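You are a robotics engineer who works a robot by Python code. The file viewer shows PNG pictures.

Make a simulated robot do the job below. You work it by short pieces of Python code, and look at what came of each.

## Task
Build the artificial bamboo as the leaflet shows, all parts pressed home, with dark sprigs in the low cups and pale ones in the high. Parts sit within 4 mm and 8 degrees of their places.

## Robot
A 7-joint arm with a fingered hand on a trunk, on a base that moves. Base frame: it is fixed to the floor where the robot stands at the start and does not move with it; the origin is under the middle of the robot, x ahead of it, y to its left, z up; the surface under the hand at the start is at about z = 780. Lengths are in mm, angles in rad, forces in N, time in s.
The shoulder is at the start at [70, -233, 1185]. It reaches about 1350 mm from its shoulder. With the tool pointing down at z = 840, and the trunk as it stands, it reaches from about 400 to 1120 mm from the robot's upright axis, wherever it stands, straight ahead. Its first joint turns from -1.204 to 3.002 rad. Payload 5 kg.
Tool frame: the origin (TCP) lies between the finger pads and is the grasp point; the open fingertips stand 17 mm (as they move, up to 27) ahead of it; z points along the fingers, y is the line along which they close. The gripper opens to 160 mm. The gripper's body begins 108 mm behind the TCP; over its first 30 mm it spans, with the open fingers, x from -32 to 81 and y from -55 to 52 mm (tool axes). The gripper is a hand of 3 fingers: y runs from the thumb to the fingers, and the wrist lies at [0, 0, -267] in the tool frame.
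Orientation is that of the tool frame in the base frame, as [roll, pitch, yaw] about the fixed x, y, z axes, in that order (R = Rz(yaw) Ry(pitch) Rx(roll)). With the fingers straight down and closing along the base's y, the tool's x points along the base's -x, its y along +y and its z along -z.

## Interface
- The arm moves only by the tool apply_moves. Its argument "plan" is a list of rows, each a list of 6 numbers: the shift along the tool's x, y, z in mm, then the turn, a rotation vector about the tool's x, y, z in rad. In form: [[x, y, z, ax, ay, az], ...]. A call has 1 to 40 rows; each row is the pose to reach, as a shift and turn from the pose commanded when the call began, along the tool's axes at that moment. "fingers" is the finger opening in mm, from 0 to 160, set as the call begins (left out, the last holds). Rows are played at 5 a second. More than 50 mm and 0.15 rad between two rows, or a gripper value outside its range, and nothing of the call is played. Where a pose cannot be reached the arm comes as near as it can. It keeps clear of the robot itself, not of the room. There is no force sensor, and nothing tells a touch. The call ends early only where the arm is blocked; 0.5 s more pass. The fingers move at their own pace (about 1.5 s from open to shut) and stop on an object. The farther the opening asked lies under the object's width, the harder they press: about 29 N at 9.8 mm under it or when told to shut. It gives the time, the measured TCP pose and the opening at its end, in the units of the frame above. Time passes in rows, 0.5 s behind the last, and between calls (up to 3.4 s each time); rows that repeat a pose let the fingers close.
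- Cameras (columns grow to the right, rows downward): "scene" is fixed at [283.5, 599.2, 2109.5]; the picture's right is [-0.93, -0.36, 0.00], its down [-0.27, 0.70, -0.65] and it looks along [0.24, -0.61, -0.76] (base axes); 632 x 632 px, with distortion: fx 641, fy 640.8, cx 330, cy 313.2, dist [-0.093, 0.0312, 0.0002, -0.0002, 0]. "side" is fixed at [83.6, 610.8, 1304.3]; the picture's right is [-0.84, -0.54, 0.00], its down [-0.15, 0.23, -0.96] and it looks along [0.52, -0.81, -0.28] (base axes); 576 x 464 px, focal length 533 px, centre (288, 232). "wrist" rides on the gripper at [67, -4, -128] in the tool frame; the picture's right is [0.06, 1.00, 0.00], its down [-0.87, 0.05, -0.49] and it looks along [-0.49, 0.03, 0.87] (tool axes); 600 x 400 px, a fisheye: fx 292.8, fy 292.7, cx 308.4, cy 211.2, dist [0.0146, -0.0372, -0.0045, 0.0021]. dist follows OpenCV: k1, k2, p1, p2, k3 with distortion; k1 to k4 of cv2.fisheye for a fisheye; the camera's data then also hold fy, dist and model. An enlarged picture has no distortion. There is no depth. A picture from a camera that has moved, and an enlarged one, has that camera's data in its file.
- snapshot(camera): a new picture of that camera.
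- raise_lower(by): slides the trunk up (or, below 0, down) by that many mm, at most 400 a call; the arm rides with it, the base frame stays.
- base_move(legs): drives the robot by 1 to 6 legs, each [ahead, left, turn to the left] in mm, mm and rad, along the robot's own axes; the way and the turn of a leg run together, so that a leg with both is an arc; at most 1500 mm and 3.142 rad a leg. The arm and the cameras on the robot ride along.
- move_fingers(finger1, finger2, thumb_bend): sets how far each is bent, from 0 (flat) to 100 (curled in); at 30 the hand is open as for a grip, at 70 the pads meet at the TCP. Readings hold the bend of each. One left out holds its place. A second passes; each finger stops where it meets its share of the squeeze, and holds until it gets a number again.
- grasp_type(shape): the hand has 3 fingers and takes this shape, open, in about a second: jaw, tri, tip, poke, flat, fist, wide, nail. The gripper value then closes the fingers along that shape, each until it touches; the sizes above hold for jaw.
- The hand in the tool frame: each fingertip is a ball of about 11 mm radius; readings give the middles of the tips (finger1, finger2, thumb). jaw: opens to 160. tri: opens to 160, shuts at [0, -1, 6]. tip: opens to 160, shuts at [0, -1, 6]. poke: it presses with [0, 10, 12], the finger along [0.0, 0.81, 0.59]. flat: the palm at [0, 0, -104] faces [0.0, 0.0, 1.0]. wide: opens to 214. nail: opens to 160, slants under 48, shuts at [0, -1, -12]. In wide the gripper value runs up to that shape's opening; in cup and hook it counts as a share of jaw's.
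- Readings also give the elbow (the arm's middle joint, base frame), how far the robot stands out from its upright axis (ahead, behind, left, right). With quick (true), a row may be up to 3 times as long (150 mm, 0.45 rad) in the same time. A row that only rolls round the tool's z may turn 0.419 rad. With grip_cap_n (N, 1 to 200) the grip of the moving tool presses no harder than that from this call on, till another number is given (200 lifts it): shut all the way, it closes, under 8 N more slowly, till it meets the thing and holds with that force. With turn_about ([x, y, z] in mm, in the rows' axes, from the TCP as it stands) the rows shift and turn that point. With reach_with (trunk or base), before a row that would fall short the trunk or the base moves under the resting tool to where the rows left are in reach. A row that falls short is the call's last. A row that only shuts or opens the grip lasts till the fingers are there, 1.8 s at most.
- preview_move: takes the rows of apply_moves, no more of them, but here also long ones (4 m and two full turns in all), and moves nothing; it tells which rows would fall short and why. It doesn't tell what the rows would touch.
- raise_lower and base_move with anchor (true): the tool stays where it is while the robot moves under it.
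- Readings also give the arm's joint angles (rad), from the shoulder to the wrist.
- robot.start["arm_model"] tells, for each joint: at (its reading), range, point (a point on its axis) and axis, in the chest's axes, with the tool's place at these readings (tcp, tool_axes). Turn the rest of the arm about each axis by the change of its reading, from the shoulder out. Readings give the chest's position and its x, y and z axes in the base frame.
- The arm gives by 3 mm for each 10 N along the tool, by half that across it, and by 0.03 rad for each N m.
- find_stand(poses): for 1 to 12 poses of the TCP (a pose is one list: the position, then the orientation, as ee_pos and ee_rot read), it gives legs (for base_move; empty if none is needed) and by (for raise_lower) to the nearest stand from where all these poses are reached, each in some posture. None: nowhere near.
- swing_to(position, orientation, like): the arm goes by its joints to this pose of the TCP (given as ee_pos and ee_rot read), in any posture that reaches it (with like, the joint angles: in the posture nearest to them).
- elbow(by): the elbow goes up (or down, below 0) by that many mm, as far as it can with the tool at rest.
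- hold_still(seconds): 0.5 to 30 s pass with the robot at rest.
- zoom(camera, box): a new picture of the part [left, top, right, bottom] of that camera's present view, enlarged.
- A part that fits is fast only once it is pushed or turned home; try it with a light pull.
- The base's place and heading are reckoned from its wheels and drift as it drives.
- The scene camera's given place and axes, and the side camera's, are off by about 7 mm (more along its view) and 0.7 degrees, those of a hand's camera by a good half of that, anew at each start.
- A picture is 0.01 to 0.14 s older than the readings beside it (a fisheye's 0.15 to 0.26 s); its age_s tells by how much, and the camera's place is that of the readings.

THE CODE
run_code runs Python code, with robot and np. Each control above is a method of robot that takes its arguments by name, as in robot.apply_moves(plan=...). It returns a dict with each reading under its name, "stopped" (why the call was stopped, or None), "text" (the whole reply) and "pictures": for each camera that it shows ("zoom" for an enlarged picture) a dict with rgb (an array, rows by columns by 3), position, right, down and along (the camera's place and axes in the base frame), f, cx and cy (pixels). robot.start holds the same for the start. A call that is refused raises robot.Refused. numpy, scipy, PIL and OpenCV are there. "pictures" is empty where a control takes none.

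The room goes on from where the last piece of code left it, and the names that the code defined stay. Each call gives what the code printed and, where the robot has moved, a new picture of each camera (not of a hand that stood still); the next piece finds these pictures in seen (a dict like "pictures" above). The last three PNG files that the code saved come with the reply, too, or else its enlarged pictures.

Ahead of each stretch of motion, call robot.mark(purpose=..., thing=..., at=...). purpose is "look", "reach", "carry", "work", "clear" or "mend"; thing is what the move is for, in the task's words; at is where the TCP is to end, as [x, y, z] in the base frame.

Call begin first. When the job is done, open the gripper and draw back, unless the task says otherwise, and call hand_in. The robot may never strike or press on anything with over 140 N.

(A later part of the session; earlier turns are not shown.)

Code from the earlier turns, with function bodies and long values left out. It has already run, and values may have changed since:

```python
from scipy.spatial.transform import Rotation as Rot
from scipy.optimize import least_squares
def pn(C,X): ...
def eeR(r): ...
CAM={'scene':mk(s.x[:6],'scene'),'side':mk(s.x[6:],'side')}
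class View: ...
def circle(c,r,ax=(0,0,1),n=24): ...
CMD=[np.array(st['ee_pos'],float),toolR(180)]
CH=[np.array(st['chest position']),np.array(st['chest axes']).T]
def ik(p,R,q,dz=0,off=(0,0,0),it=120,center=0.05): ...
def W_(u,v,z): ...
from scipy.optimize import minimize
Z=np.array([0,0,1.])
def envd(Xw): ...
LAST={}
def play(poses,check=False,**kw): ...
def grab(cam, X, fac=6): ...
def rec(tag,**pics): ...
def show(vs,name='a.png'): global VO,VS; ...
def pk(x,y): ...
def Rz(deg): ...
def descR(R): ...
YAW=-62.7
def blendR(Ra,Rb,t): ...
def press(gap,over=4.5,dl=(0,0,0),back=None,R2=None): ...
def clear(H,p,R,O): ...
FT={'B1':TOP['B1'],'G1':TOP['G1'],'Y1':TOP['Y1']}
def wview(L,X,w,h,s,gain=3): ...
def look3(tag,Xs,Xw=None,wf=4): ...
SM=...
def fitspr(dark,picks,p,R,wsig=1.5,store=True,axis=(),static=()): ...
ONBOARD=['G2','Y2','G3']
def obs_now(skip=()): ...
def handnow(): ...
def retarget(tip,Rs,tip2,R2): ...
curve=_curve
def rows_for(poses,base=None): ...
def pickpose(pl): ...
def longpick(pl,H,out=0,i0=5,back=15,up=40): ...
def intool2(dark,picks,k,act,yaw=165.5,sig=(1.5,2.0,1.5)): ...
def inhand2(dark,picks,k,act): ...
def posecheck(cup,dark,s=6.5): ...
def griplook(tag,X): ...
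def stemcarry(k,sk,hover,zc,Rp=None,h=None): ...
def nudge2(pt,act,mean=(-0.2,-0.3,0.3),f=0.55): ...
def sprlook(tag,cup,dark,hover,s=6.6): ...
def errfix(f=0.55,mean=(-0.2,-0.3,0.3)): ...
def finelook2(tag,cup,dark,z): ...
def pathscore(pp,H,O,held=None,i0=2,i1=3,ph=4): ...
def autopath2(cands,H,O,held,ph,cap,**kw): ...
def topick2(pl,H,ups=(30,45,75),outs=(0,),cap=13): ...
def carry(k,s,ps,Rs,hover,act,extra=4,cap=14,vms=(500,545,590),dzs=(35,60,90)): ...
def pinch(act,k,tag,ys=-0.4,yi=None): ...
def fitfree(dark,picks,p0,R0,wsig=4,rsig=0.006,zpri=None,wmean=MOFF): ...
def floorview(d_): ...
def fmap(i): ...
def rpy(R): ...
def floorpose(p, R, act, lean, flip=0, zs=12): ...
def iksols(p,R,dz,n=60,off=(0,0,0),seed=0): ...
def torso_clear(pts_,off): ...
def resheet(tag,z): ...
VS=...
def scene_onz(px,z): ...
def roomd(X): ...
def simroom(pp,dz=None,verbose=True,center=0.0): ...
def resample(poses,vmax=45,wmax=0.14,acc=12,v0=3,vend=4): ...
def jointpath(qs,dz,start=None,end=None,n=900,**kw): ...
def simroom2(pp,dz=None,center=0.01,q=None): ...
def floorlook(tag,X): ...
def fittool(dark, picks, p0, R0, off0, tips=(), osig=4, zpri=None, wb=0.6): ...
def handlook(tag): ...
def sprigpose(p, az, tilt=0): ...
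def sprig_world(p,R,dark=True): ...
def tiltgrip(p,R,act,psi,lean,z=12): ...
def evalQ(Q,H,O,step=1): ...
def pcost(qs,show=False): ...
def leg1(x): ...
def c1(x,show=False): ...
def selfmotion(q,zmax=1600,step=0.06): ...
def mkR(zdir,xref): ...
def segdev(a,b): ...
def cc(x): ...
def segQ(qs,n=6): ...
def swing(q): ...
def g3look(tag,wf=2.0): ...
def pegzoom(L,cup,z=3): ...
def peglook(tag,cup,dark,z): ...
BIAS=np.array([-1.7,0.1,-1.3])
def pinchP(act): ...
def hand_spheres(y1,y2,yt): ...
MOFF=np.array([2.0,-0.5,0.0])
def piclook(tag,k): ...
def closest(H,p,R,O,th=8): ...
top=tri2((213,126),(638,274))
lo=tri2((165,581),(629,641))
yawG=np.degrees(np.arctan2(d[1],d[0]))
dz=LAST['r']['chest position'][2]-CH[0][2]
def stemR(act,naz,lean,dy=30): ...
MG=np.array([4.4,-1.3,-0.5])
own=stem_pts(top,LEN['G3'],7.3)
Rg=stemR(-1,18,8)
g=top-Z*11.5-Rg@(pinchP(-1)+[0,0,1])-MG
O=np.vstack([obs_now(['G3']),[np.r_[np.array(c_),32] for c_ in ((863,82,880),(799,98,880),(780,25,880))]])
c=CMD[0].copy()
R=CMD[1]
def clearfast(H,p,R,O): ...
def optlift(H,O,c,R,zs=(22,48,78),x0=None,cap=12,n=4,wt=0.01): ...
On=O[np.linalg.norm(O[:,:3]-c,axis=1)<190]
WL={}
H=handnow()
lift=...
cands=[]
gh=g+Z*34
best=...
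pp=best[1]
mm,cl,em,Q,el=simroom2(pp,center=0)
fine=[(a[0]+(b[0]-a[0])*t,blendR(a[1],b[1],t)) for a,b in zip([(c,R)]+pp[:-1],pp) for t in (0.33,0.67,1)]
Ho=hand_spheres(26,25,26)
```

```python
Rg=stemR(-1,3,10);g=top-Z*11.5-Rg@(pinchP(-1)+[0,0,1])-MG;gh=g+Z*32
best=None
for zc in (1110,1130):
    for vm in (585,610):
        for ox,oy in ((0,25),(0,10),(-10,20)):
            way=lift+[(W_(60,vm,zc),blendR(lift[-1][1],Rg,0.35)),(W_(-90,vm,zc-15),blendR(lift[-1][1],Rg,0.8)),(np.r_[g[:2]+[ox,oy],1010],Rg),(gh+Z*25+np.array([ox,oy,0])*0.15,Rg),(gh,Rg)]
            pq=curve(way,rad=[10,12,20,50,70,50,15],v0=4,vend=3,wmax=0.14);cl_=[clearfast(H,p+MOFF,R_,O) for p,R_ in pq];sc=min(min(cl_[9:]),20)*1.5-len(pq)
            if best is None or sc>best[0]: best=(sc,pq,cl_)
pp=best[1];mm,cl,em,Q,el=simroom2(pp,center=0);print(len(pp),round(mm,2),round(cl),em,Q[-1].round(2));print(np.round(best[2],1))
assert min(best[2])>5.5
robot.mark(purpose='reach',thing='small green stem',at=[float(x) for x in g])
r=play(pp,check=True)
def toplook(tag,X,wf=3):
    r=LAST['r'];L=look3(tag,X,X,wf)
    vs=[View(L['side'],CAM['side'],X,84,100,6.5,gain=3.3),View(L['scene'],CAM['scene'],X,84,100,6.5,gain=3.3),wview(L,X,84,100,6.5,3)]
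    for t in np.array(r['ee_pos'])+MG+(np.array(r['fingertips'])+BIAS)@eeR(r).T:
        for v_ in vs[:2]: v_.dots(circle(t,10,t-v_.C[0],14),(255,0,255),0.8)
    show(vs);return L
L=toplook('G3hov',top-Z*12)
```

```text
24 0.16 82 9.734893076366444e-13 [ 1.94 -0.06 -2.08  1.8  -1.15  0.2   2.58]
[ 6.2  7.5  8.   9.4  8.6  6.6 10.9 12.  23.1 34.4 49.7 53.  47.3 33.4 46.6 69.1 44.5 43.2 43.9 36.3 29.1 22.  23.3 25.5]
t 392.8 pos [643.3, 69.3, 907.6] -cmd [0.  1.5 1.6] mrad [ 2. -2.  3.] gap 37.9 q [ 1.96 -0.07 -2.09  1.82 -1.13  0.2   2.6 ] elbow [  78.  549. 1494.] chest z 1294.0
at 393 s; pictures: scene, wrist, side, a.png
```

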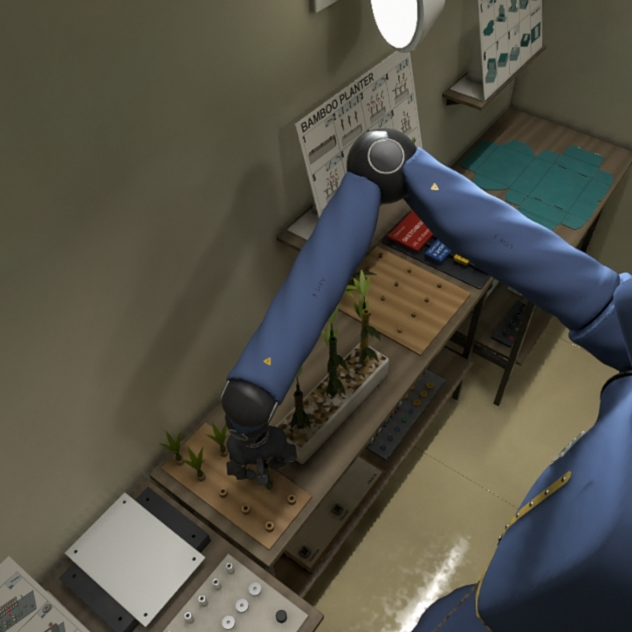

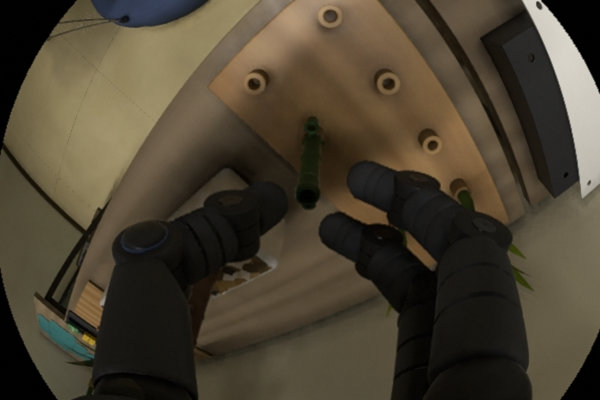

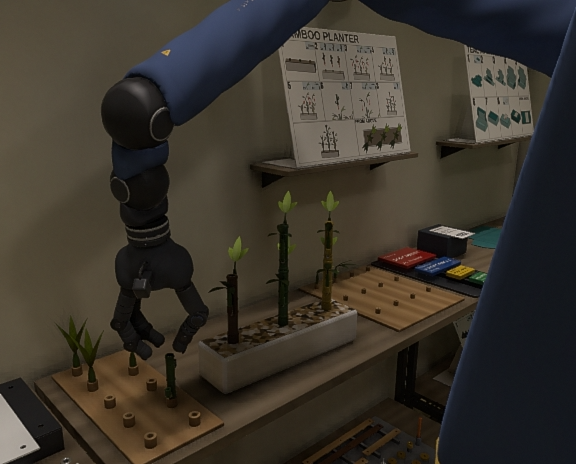

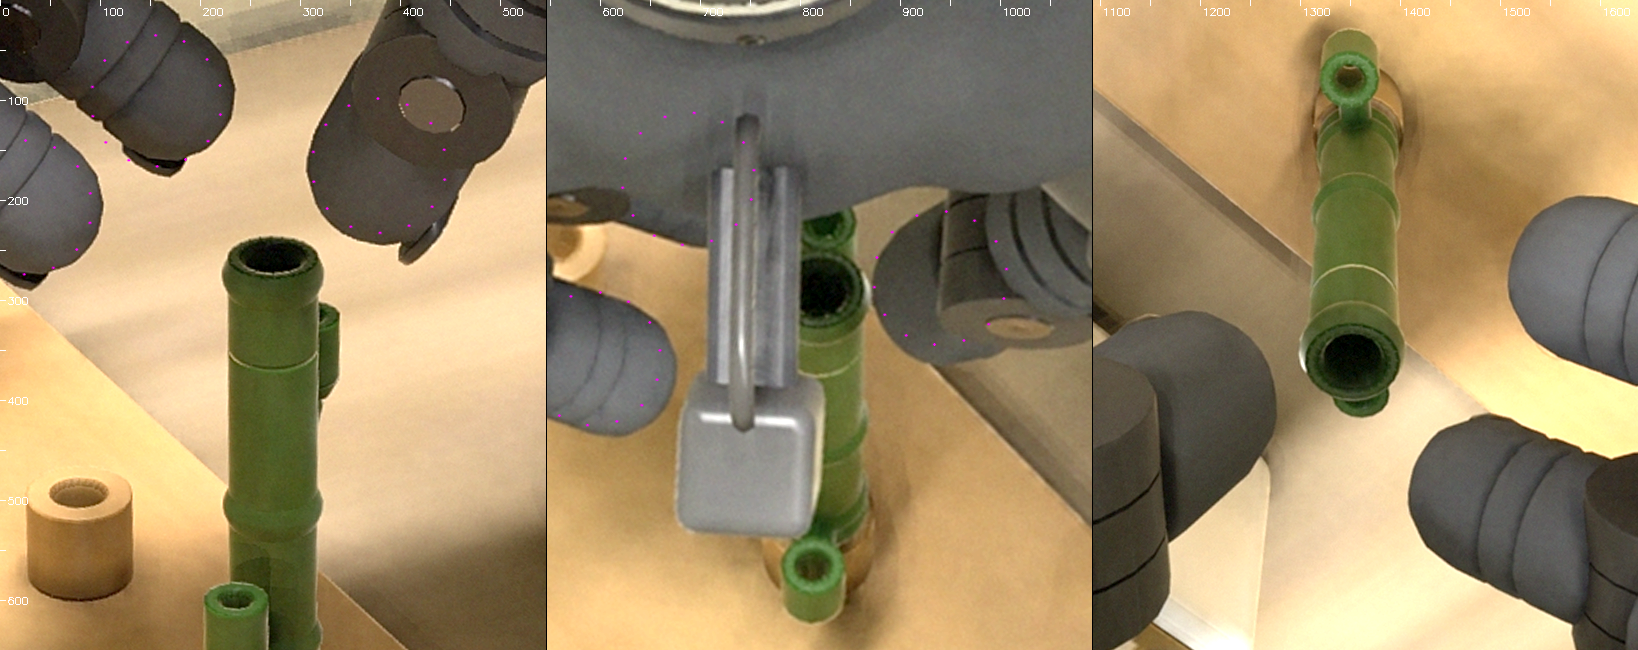

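```python
def stemintool(top,picks,tips=(),off0=None,zp=11.5):
    r=LAST['r'];t0=np.array(r['ee_pos']);Rt=eeR(r);T=np.array(r['fingertips'])+BIAS
    o=[(np.asarray(X),)+pk(*xy) for X,xy in picks];tp=[(T[i],)+pk(*xy) for i,xy in tips];off0=MOFF if off0 is None else off0
    def res(x):
        Q=Rot.from_rotvec(x[3:]).as_matrix();out=[(x[:3]-off0)/[3,3,1.5],x[3:]/0.006]
        for X,C,n,_ in o:
            C2=(t0+x[:3]+Q@(C[0]-t0),Q@C[1]);out.append((pn(C2,X)-n)*np.linalg.norm(X-C[0])/0.3)
        for t,C,n,_ in tp: X=t0+x[:3]+Q@Rt@t;out.append((pn(C,X)-n)*np.linalg.norm(X-C[0])/0.9)
        return np.concatenate(out)
    s_=least_squares(res,np.r_[off0,0,0,0],x_scale=[1]*3+[.01]*3);x=s_.x;Q=Rot.from_rotvec(x[3:]).as_matrix()
    pt=(Q@Rt).T@(top-Z*zp-t0-x[:3]);print('res',s_.fun[6:].round(1),'offset',x[:3].round(1),(x[3:]*1e3).round(1),'in tool',pt.round(1));return pt,x
pt,x=stemintool(top,[(top,(1353,363)),(lo,(1350,76))],tips=[(1,(168,95)),(0,(32,205)),(2,(376,175)),(0,(608,366)),(2,(943,292))],off0=MG)
want=pinchP(-1)+[0,0,1];d=CMD[1]@(pt-want);print(d)
```

```text
res [ 0.1 -1.  -0.3  0.9 -0.9  1.6 -0.2  1.   1.6 -1.2 -1.   0.1  0.8 -1.3] offset [ 2.4 -0.9 -0.2] [-3.8 -3.1 -2.5] in tool [-5.8  1.6 37.5]
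[  1.72  -1.93 -33.94]
at 393 s; pictures: none, as the robot has not moved
```

```python
c=CMD[0].copy();R=CMD[1];lat=d*[1,1,0]
r=play([(c+lat*min(1,2.2*f)+Z*d[2]*f,R) for f in (0.1,0.3,0.58,0.82,0.95,1.0)],fingers=27);print(r['fingertips'],r['shape'])
MG=x[:3]+np.array([0,1.2,0.8])
L=toplook('G3at',top-Z*12)
```

```text
t 394.4 pos [644.9, 64.6, 873.6] -cmd [-0.1 -1.2  1.6] mrad [ 2. -2.  3.] gap 26.9 q [ 1.92 -0.08 -2.12  1.8  -1.11  0.16  2.6 ] elbow [  71.  558. 1469.] chest z 1294.2 
[[15.2, 23.6, 6.6], [-14.6, 23.5, 7.4], [-0.4, -26.1, 5.3]] tip
at 394 s; pictures: scene, wrist, side, a.png
```

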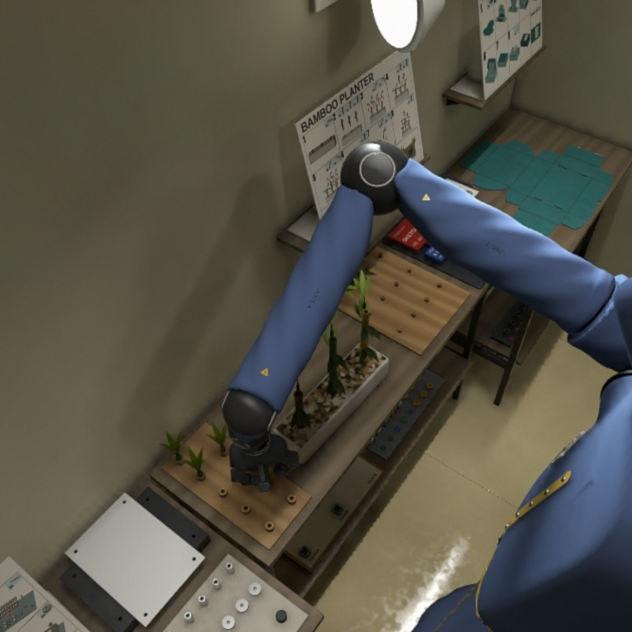

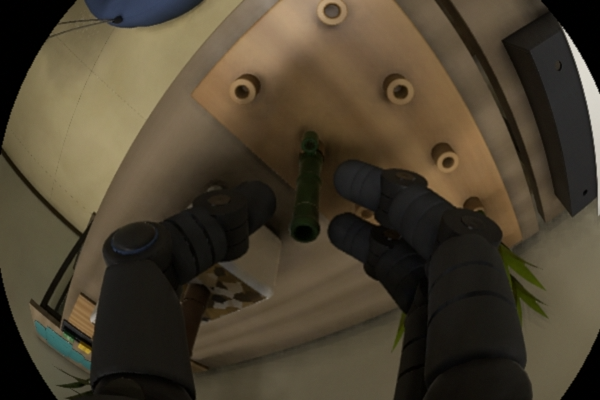

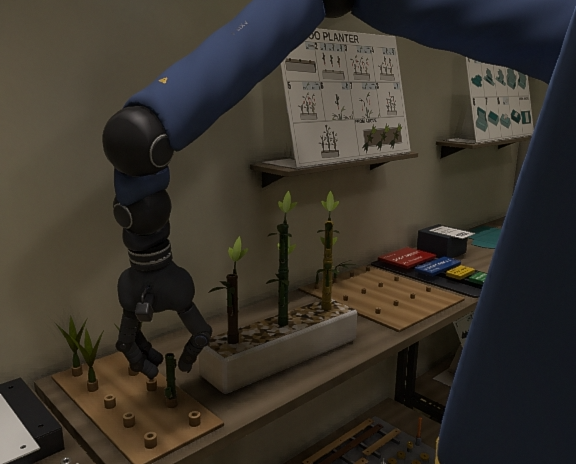

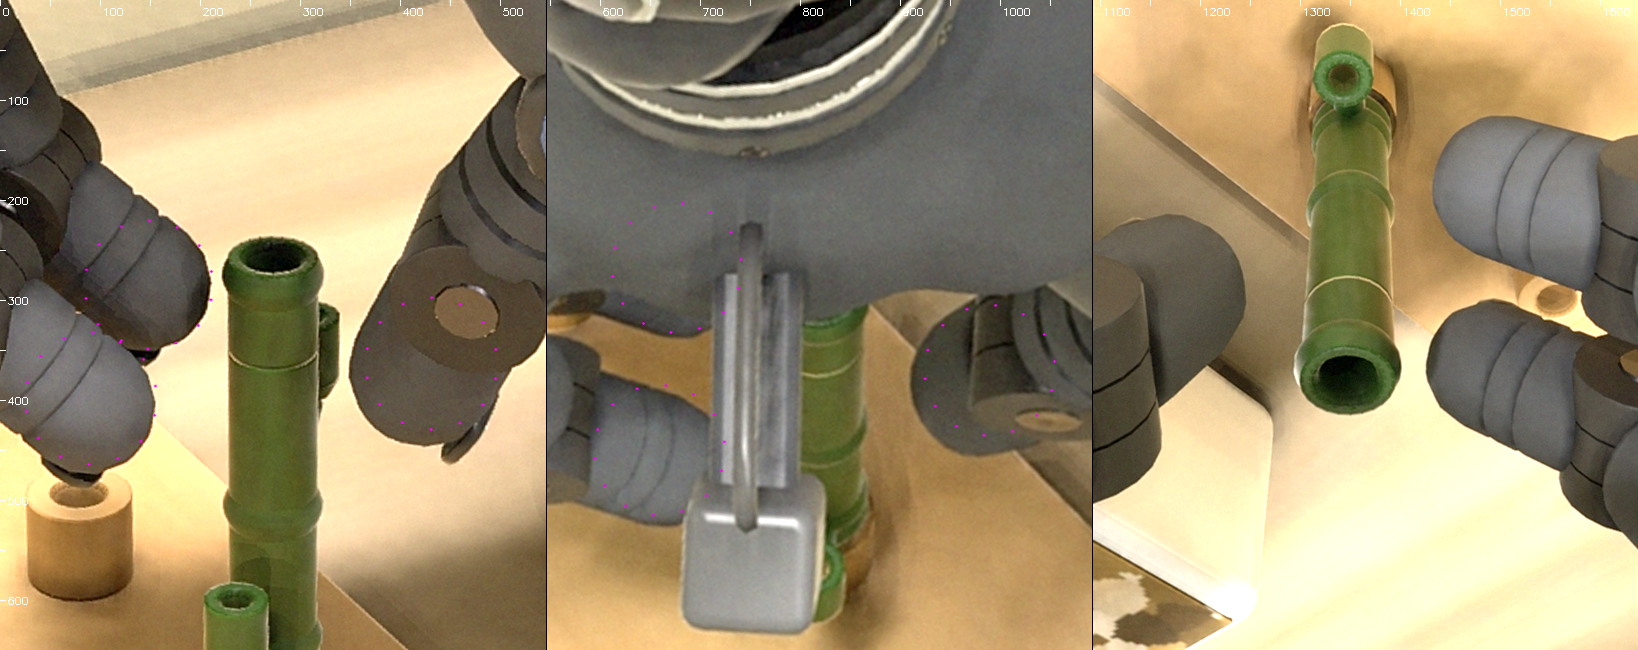

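```python
pt,x=stemintool(top,[(top,(1347,377)),(lo,(1342,76))],tips=[(1,(146,285)),(0,(88,407)),(2,(417,378)),(2,(980,386))],off0=MG)
print(want,CMD[1]@(pt-want))
```

```text
res [-0.4  0.4 -0.4  0.7 -0.2  0.9 -0.3 -0.6  1.7 -1.7  0.7 -2.1] offset [ 2.7  1.  -0.3] [-1.4 -3.1 -3.1] in tool [-8.5  0.2  3.4]
[-9.2 -0.3  3.7] [0.1  0.88 0.19]
at 394 s; pictures: none, as the robot has not moved
```

```python
r=robot.move_fingers(finger2=71.4,thumb_bend=69.2);LAST['r']=r;T=np.array(r['fingertips']);print(r['fingertips'],r['bend'],'sum',round(T[1,1]-T[2,1],1))
L=toplook('G3pin',top-Z*22)
```

```text
[[15.2, 23.6, 6.6], [-15.4, 14.0, 7.5], [0.6, -14.8, 6.2]] [63.0, 69.0, 70.0] sum 28.8
at 396 s; pictures: scene, wrist, side, a.png
```

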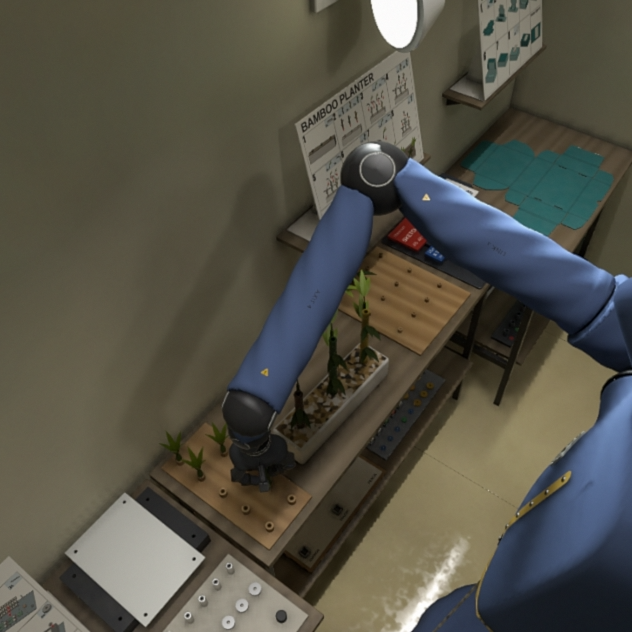

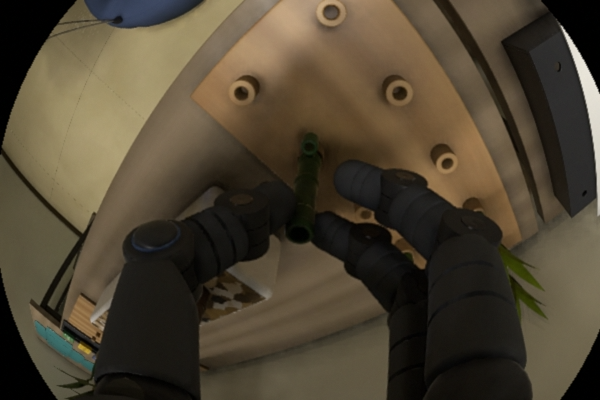

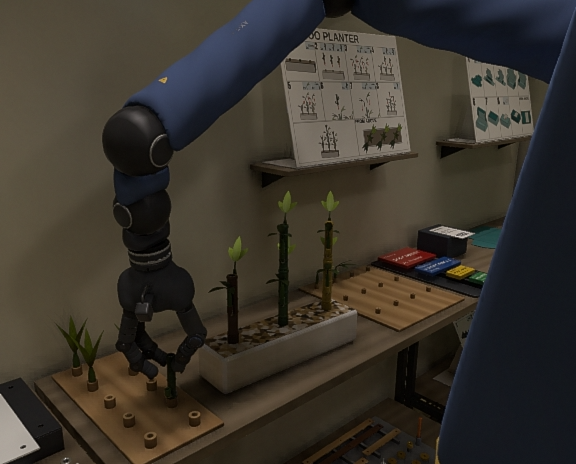

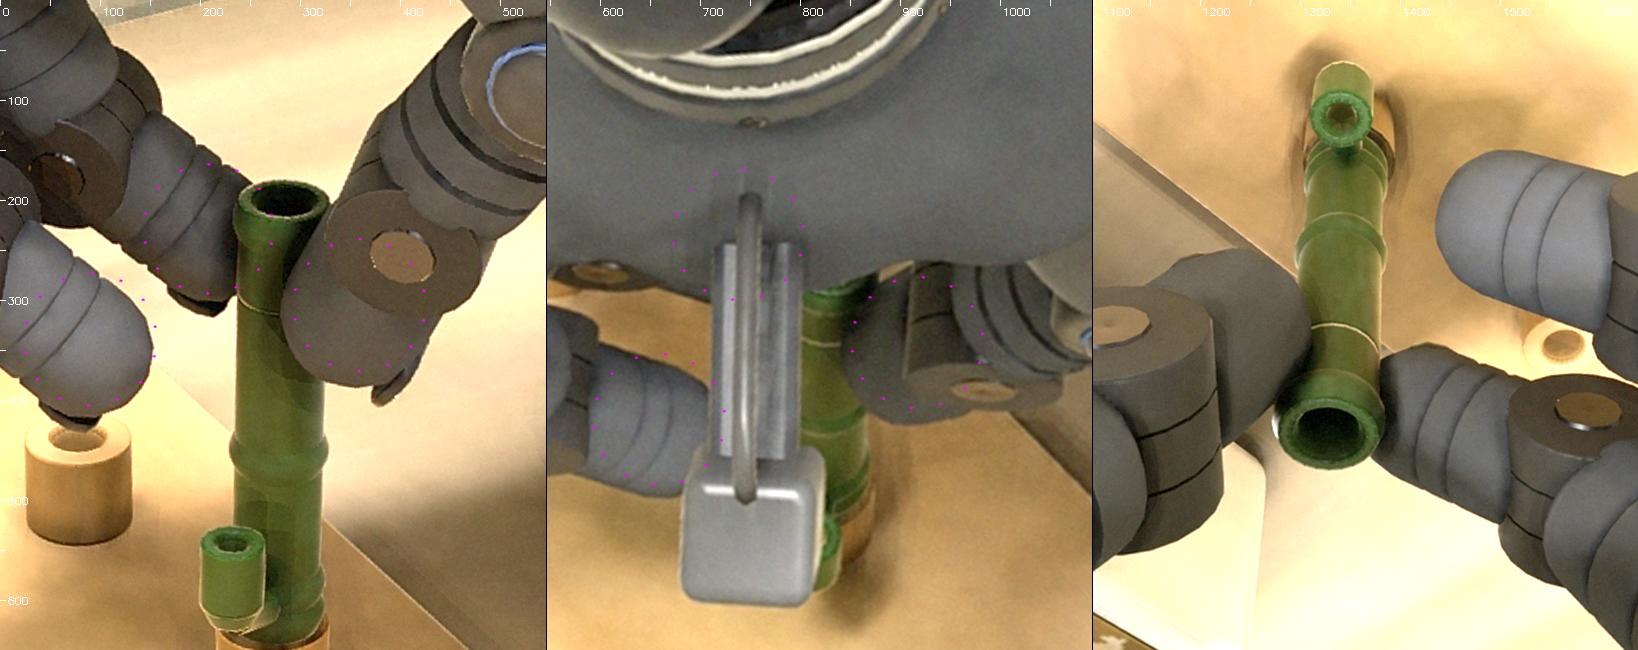

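```python
SG={'top':np.zeros(3),'lo':np.array([-23.4,0,-47.4]),'hi':np.array([24.6,0,-23.85]),'sh':np.array([0,0,-76.5]),'tip':np.array([0,0,-89.0])}
pl_,Rl,p4,R4,off=fittool(SG,{'top':[(282,199),(1328,433)],'lo':[(232,543),(1341,115)]},top,Rz(-60),x[:3],osig=0.7,zpri=([0,0,0],top[2],0.4),wb=0.3)
print(descR(R4),'pinch pt',(pl_+Rl@[0,0,-11.5]).round(1),(p4+R4@SG['sh']-(top-Z*76.5)).round(1))
dz=LAST['r']['chest position'][2]-CH[0][2]
Rs=CMD[1]@Rl;ps=CMD[0]+MOFF+CMD[1]@pl_;tip=ps+Rs@SG['tip'];sk=FT['G2'];hover=6
h,Rh=retarget(tip,Rs,sk+Z*hover,Rz(YAW))
A=np.array([[0,0,-z,7.5] for z in np.arange(6,76,6)]+[[0,0,-z,4.3] for z in(79,84.5)]+[[24.5,0,-z,5] for z in(27,33)]+[[-23.5,0,-z,5] for z in(51,57)]+[[-14,0,-66,4]])
held=np.c_[pl_+A[:,:3]@Rl.T,A[:,3]];H=handnow();O=obs_now(['G3'])
c=CMD[0].copy();R=CMD[1];best=None
for zc in h[2]+np.array([22,35]):
    for f0 in (0.0,0.12,0.25):
        for zm_ in (1040,1090,1130):
            way=[(c+Z*32,R),(np.r_[c[:2]+(h-c)[:2]*f0,zm_],blendR(R,Rh,0.4)),(np.r_[h[:2]+(c-h)[:2]*0.3+[12,0],zc+8],Rh),(h+Z*17,Rh),(h,Rh)]
            pq=curve(way,rad=[15,90,45,14],v0=3,vend=3,wmax=0.12,acc=10);sc=min(pathscore(pq,H,O,held,i0=0,i1=3,ph=4),20)*1.5-len(pq)
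            if best is None or sc>best[0]: best=(sc,pq)
pp=best[1];mm,cl,em,Q,el=simroom2(pp,center=0);print(len(pp),round(mm,2),round(cl),em,Q[-1].round(2))
print('hand',[round(clear(H,p+MOFF,R_,O)) for p,R_ in pp],'\nheld',[round(clear(held,p+MOFF,R_,O)) for p,R_ in pp]);print([(p-c).round().tolist() for p,_ in pp[:4]])
```

```text
res [ 0.6 -0.1  0.4 -0.4 -0.1 -0.6 -0.1 -0.  -0.1] hand offset [ 2.8  1.8 -0.9] 
   world [651.   56.6 882.9] axis [-0.01 -0.02  1.  ] sd [0.5 0.8 0.8] 
   in tool [-11.7  -2.3  -7.7] axis [-0.19 -0.06 -0.98]
yaw -60.6 tilt (x,y) deg [-0.6 -1.4] pinch pt [-9.5 -1.6  3.6] [-0.4  0.6 -0. ]
16 0.17 56 7.681016808349727e-13 [ 2.3   0.39 -2.08  2.05 -1.28  0.42  2.34]
hand [34, 28, 19, 30, 45, 59, 74, 90, 85, 88, 92, 92, 88, 78, 67, 62] 
held [102, 92, 72, 55, 51, 40, 34, 44, 65, 54, 47, 43, 29, 20, 9, 3]
[[0.0, 0.0, 8.0], [0.0, 0.0, 26.0], [0.0, 0.0, 54.0], [0.0, 0.0, 91.0]]
at 396 s; pictures: none, as the robot has not moved
```

```python
robot.mark(purpose='carry',thing='small green stem',at=[float(v) for v in h-Z*(hover+12.5)])
r=play(pp,check=True);print(r['fingertips']);ONBOARD.remove('G3')
def g3place(tag,z):
    t=sk+Z*(z+89);L=rec(tag,side=grab('side',sk+Z*(z+42),6),scene=grab('scene',sk+Z*(z+42),6),wrist=grab('wrist',t-Z*40,3))
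    vs=[View(L['side'],CAM['side'],sk+Z*(z+42),44,110,7.5,gain=3.3),View(L['scene'],CAM['scene'],sk+Z*(z+42),44,110,7.5,gain=3.3),View(L['side'],CAM['side'],sk+Z*(z+5),26,45,18,gain=3.8),View(L['scene'],CAM['scene'],sk+Z*(z+5),26,45,18,gain=3.8)]
    Rr=Rz(YAW)
    for v in vs:
        v.circ(sk,5.5,(255,0,255),n=12).circ(sk+Z*z,3.5,(255,0,0),n=10).circ(t+Rr@SG['lo'],5,(255,0,0),n=10).circ(t+Rr@SG['hi'],5,(255,0,0),n=10).circ(t,5.5,(255,0,0),n=10)
    show(vs);return L
L=g3place('G3hov2',hover)
```

```text
t 399.3 pos [589.5, -176.1, 1137.6] -cmd [ 0.1 -0.6 -0.6] mrad [ 1. -3.  6.] gap 25.4 q [ 2.36  0.37 -2.14  2.07 -1.21  0.44  2.36] elbow [ 320.  415. 1660.] chest z 1292.1 
[[15.2, 23.6, 6.6], [-14.9, 13.7, 7.1], [-0.1, -13.5, 4.4]]
at 399 s; pictures: scene, wrist, side, a.png
```

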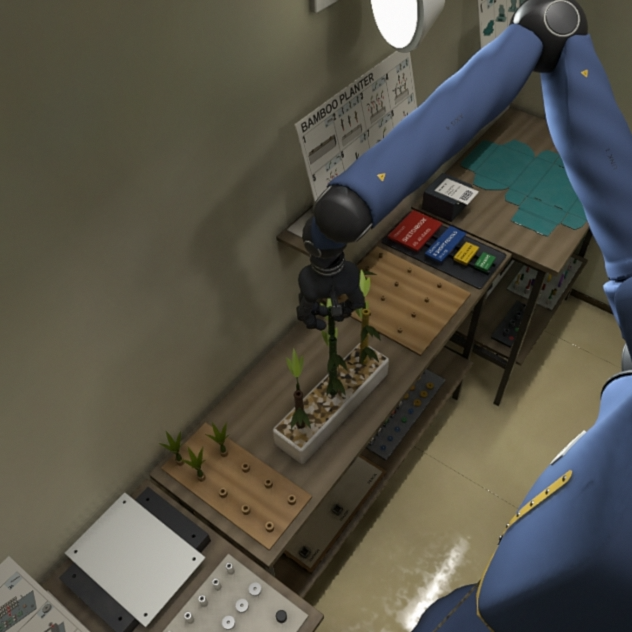

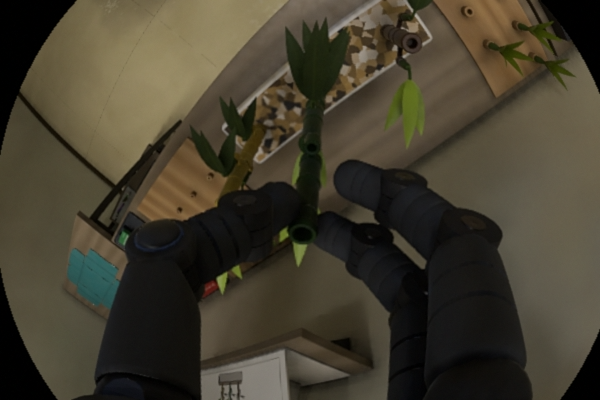

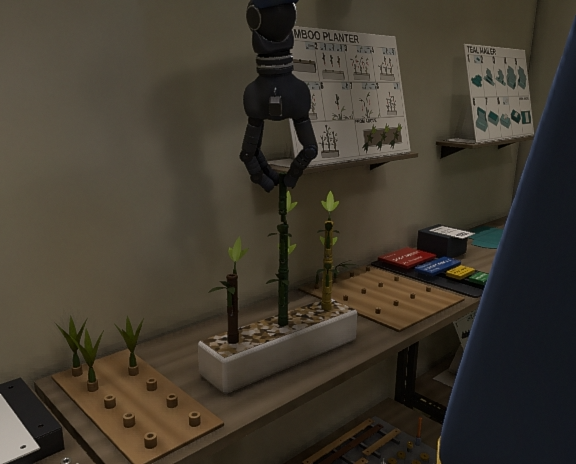

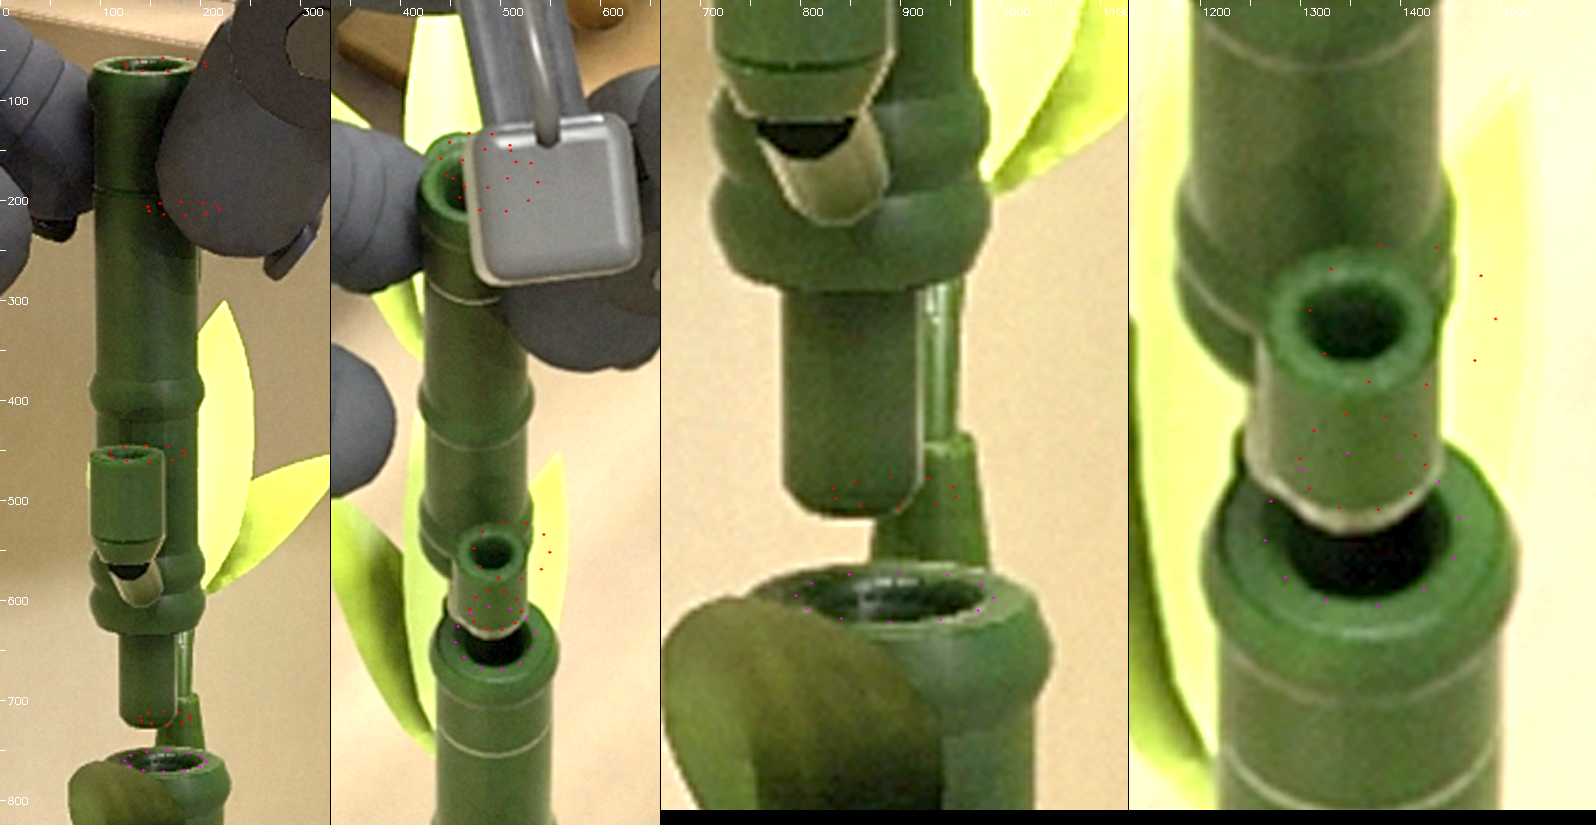

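```python
vs=list(VS)[:3]+[wview(L,sk+Z*(hover+55),60,90,9,5)]
show(vs)
```

```text
at 399 s; pictures: a.png
```

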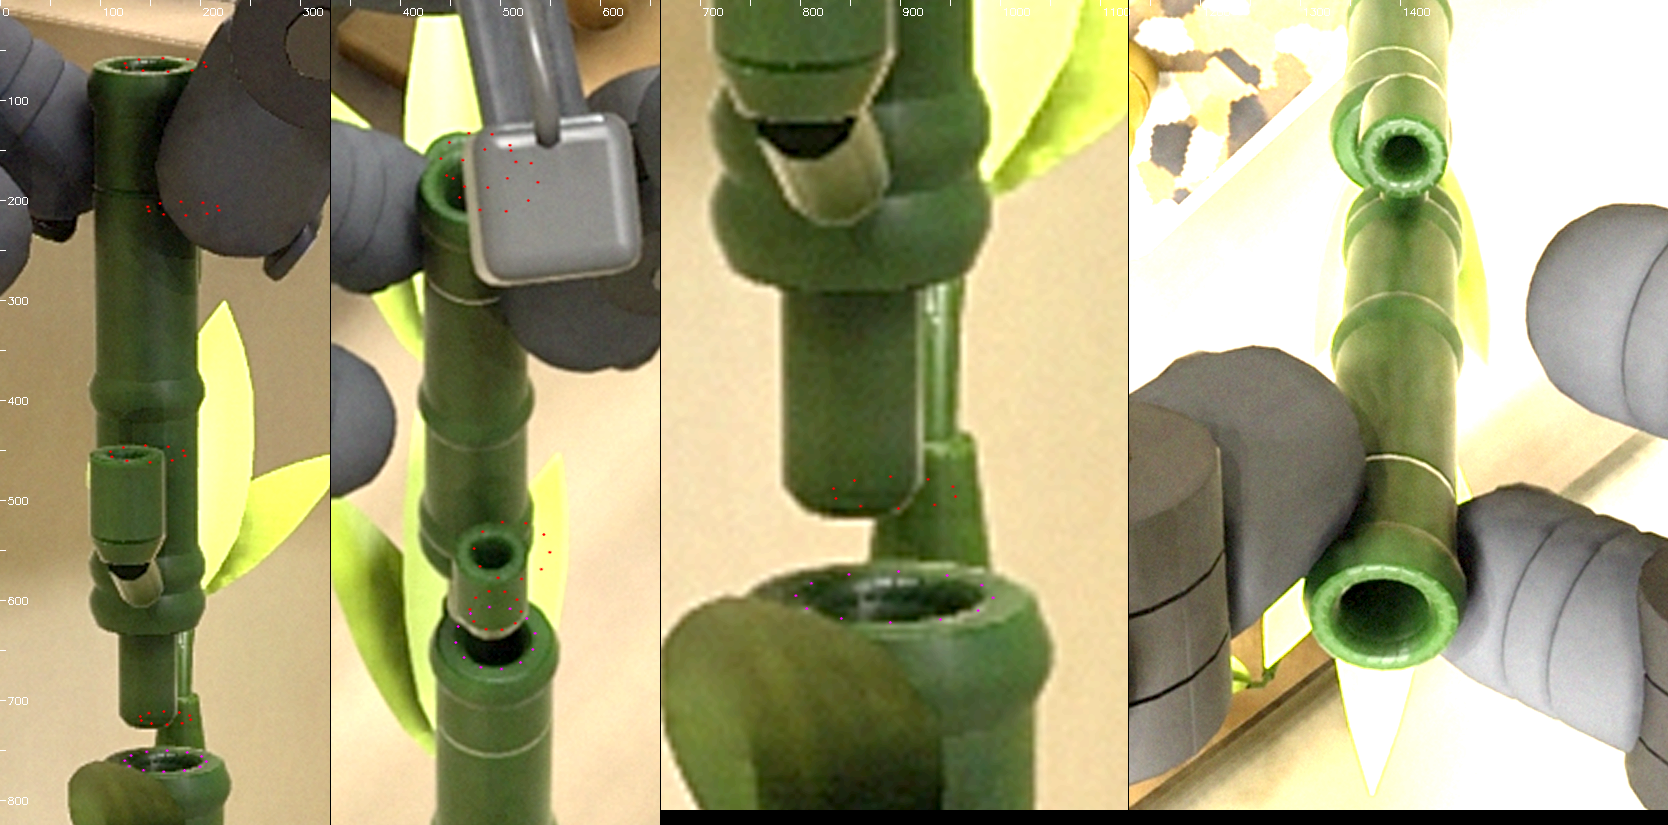

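```python
SM['G3']=SG
p2,R2=fitspr('G3',{'top':[(144,65),(479,178),(1384,616)],'lo':[(128,454),(490,551),(1403,154)]},sk+Z*(hover+89),Rz(YAW),wsig=2,store=False,axis=[(852,495),(851,200),(475,420),(476,520)])
tip=p2+R2@SG['tip'];print('tip-socket',tip-sk)
```

```text
res {'top1': [-1.7, 0.7]} wrist shift [2.6 0.4 0.2]
   tip [ 596.97 -185.1  1058.89] +- [0.45 0.75 0.32] yaw -63.0 tilt (x,y) deg [0.  0.1]
tip-socket [2.47 0.6  5.79]
at 399 s; pictures: none, as the robot has not moved
```

```python
pp=[retarget(tip,R2,np.r_[(tip+(sk-tip)*a)[:2],sk[2]+z],blendR(R2,Rz(YAW),a)) for a,z in ((0.55,4.8),(1,3.2),(1,1.2),(1,-1.2),(1,-3.6),(1,-6))]
r=play(pp);print(r['fingertips'])
L=g3place('G3in',-6)
```

```text
t 401.0 pos [585.3, -176.5, 1126.1] -cmd [-1.5 -0.2 -0.3] mrad [-1. -2. -0.] gap 25.4 q [ 2.35  0.37 -2.14  2.09 -1.21  0.42  2.37] elbow [ 324.  418. 1653.] chest z 1292.1 
[[15.2, 23.6, 6.6], [-14.9, 13.7, 7.1], [-0.1, -13.5, 4.4]]
at 401 s; pictures: scene, wrist, side, a.png
```

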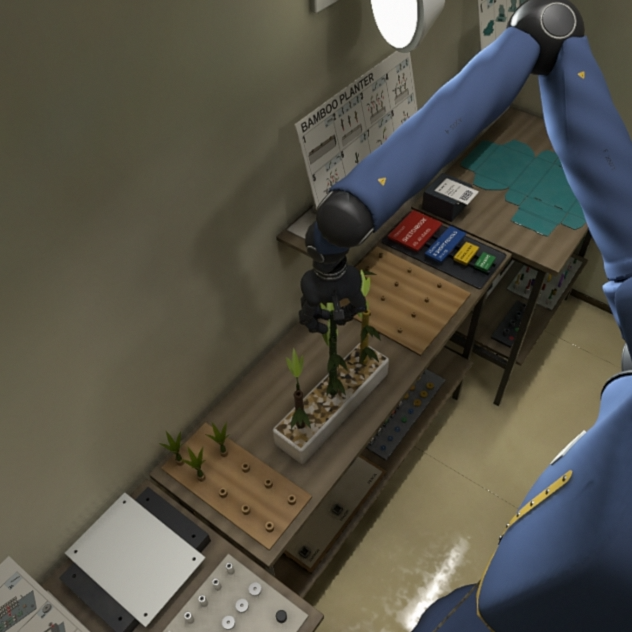

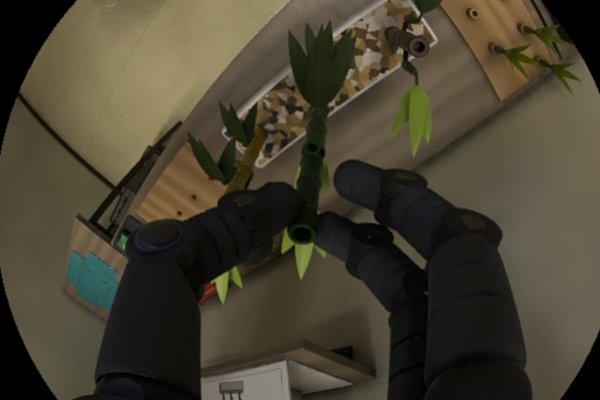

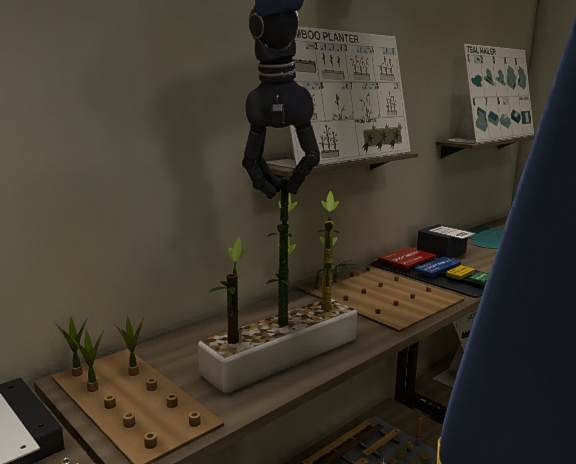

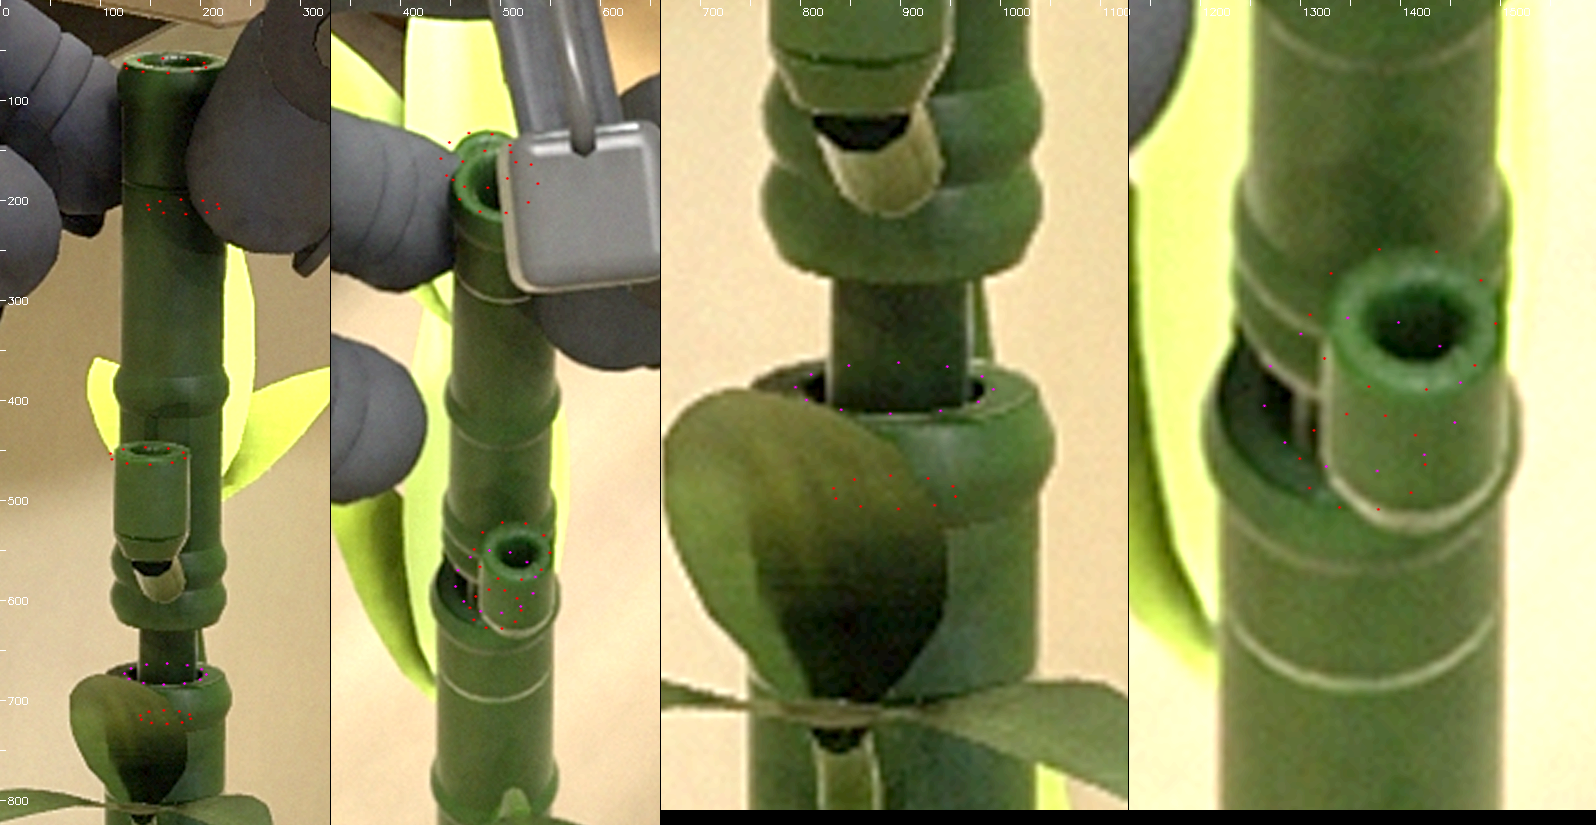

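```python
robot.mark(purpose='work',thing='small green stem',at=[float(v) for v in CMD[0]-Z*7.6])
r=press(7.6,over=4.5,dl=np.array([0.65,0.45,0]),back=0.6);print(r['fingertips'])
L=g3place('G3pr',-13.6)
```

```text
t 403.1 pos [587.5, -176.4, 1118.5] -cmd [ 0.  -0.5 -0.9] mrad [-1. -2. -0.] gap 25.3 q [ 2.34  0.37 -2.15  2.09 -1.2   0.41  2.38] elbow [ 318.  425. 1649.] chest z 1292.6 
[[15.2, 23.6, 6.6], [-15.7, 13.9, 6.0], [-0.6, -13.3, 4.6]]
at 403 s; pictures: scene, wrist, side, a.png
```

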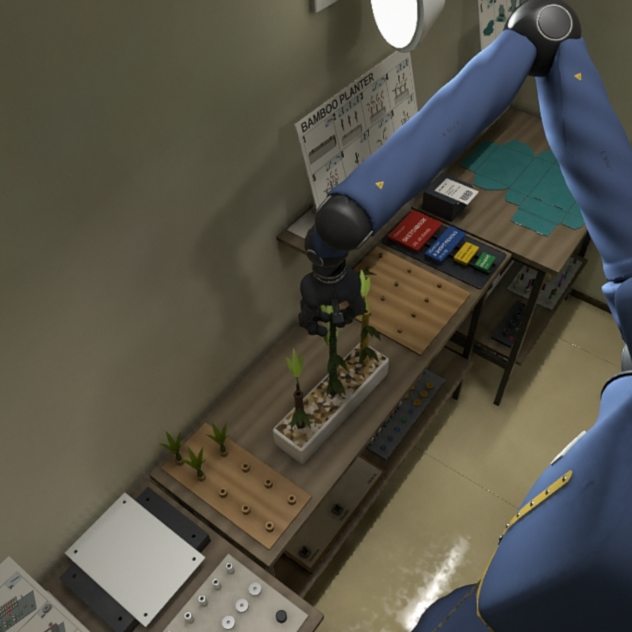

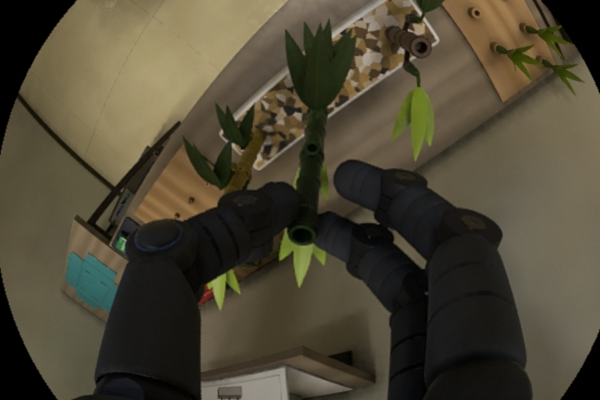

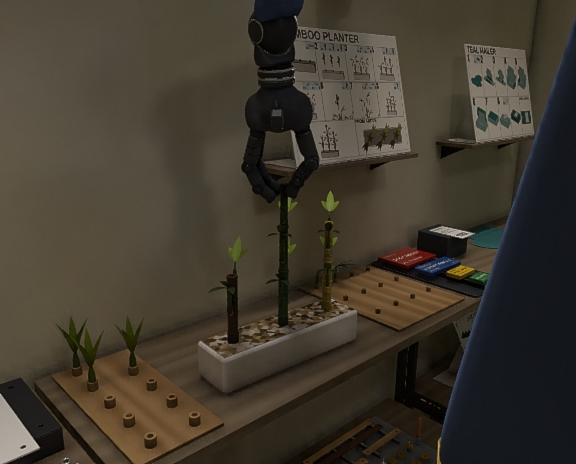

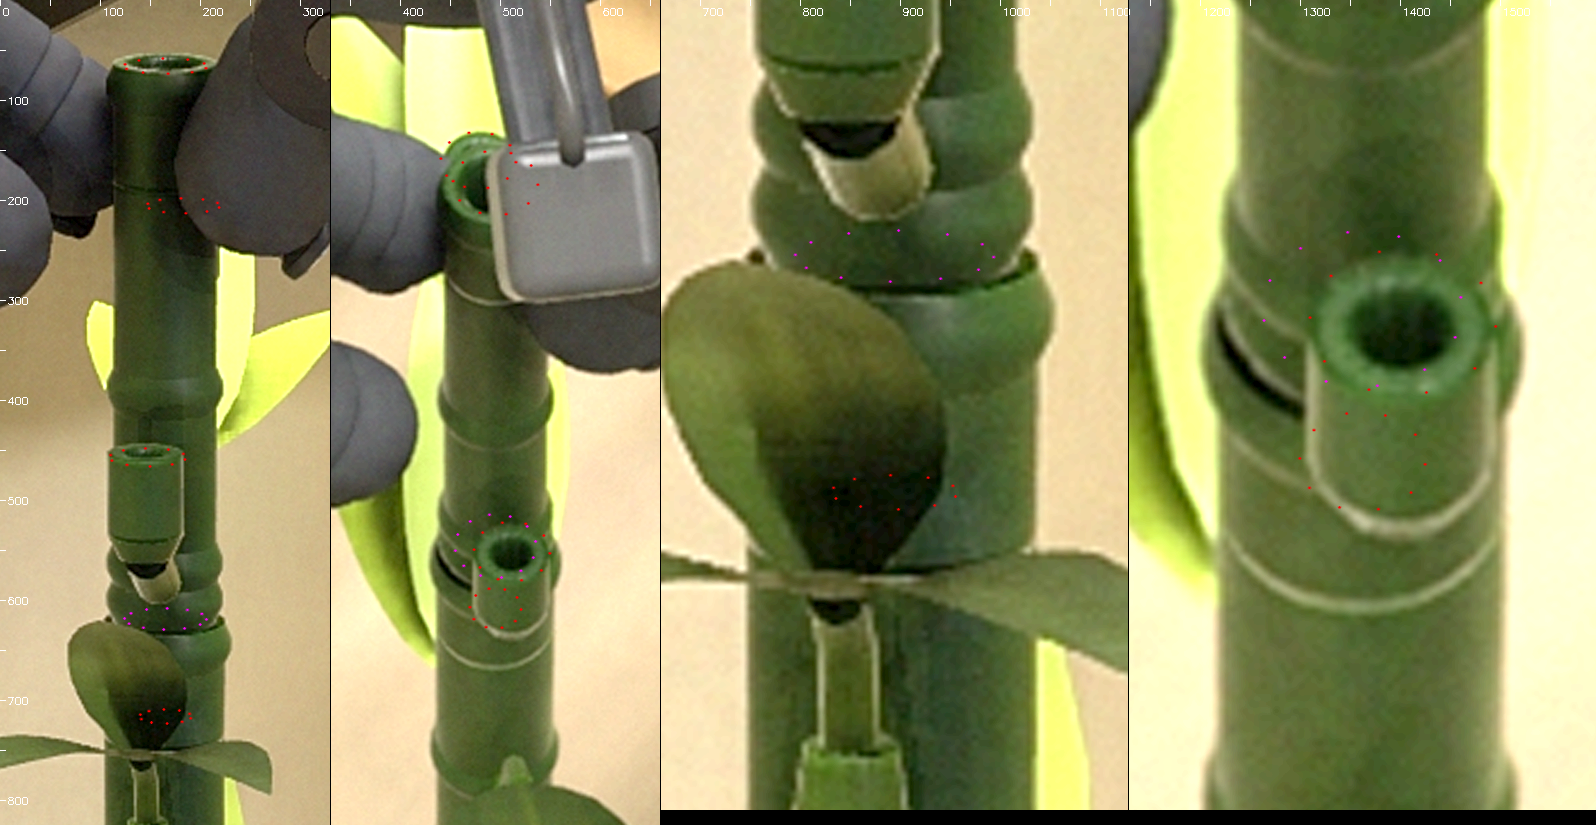

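```python
c=CMD[0].copy();r=play([(c+Z*1.0,CMD[1]),(c+Z*1.8,CMD[1])]);print(r['fingertips'])
L=g3place('G3pull',-13.6)
```

```text
t 403.6 pos [587.8, -174.8, 1117.9] -cmd [ 0.3  1.1 -3.3] mrad [ 1. -1. -0.] gap 25.3 q [ 2.34  0.37 -2.14  2.09 -1.2   0.41  2.38] elbow [ 321.  424. 1651.] chest z 1292.7 
[[15.2, 23.6, 6.6], [-15.3, 13.8, 8.0], [-0.6, -13.3, 4.6]]
at 404 s; pictures: scene, wrist, side, a.png
```

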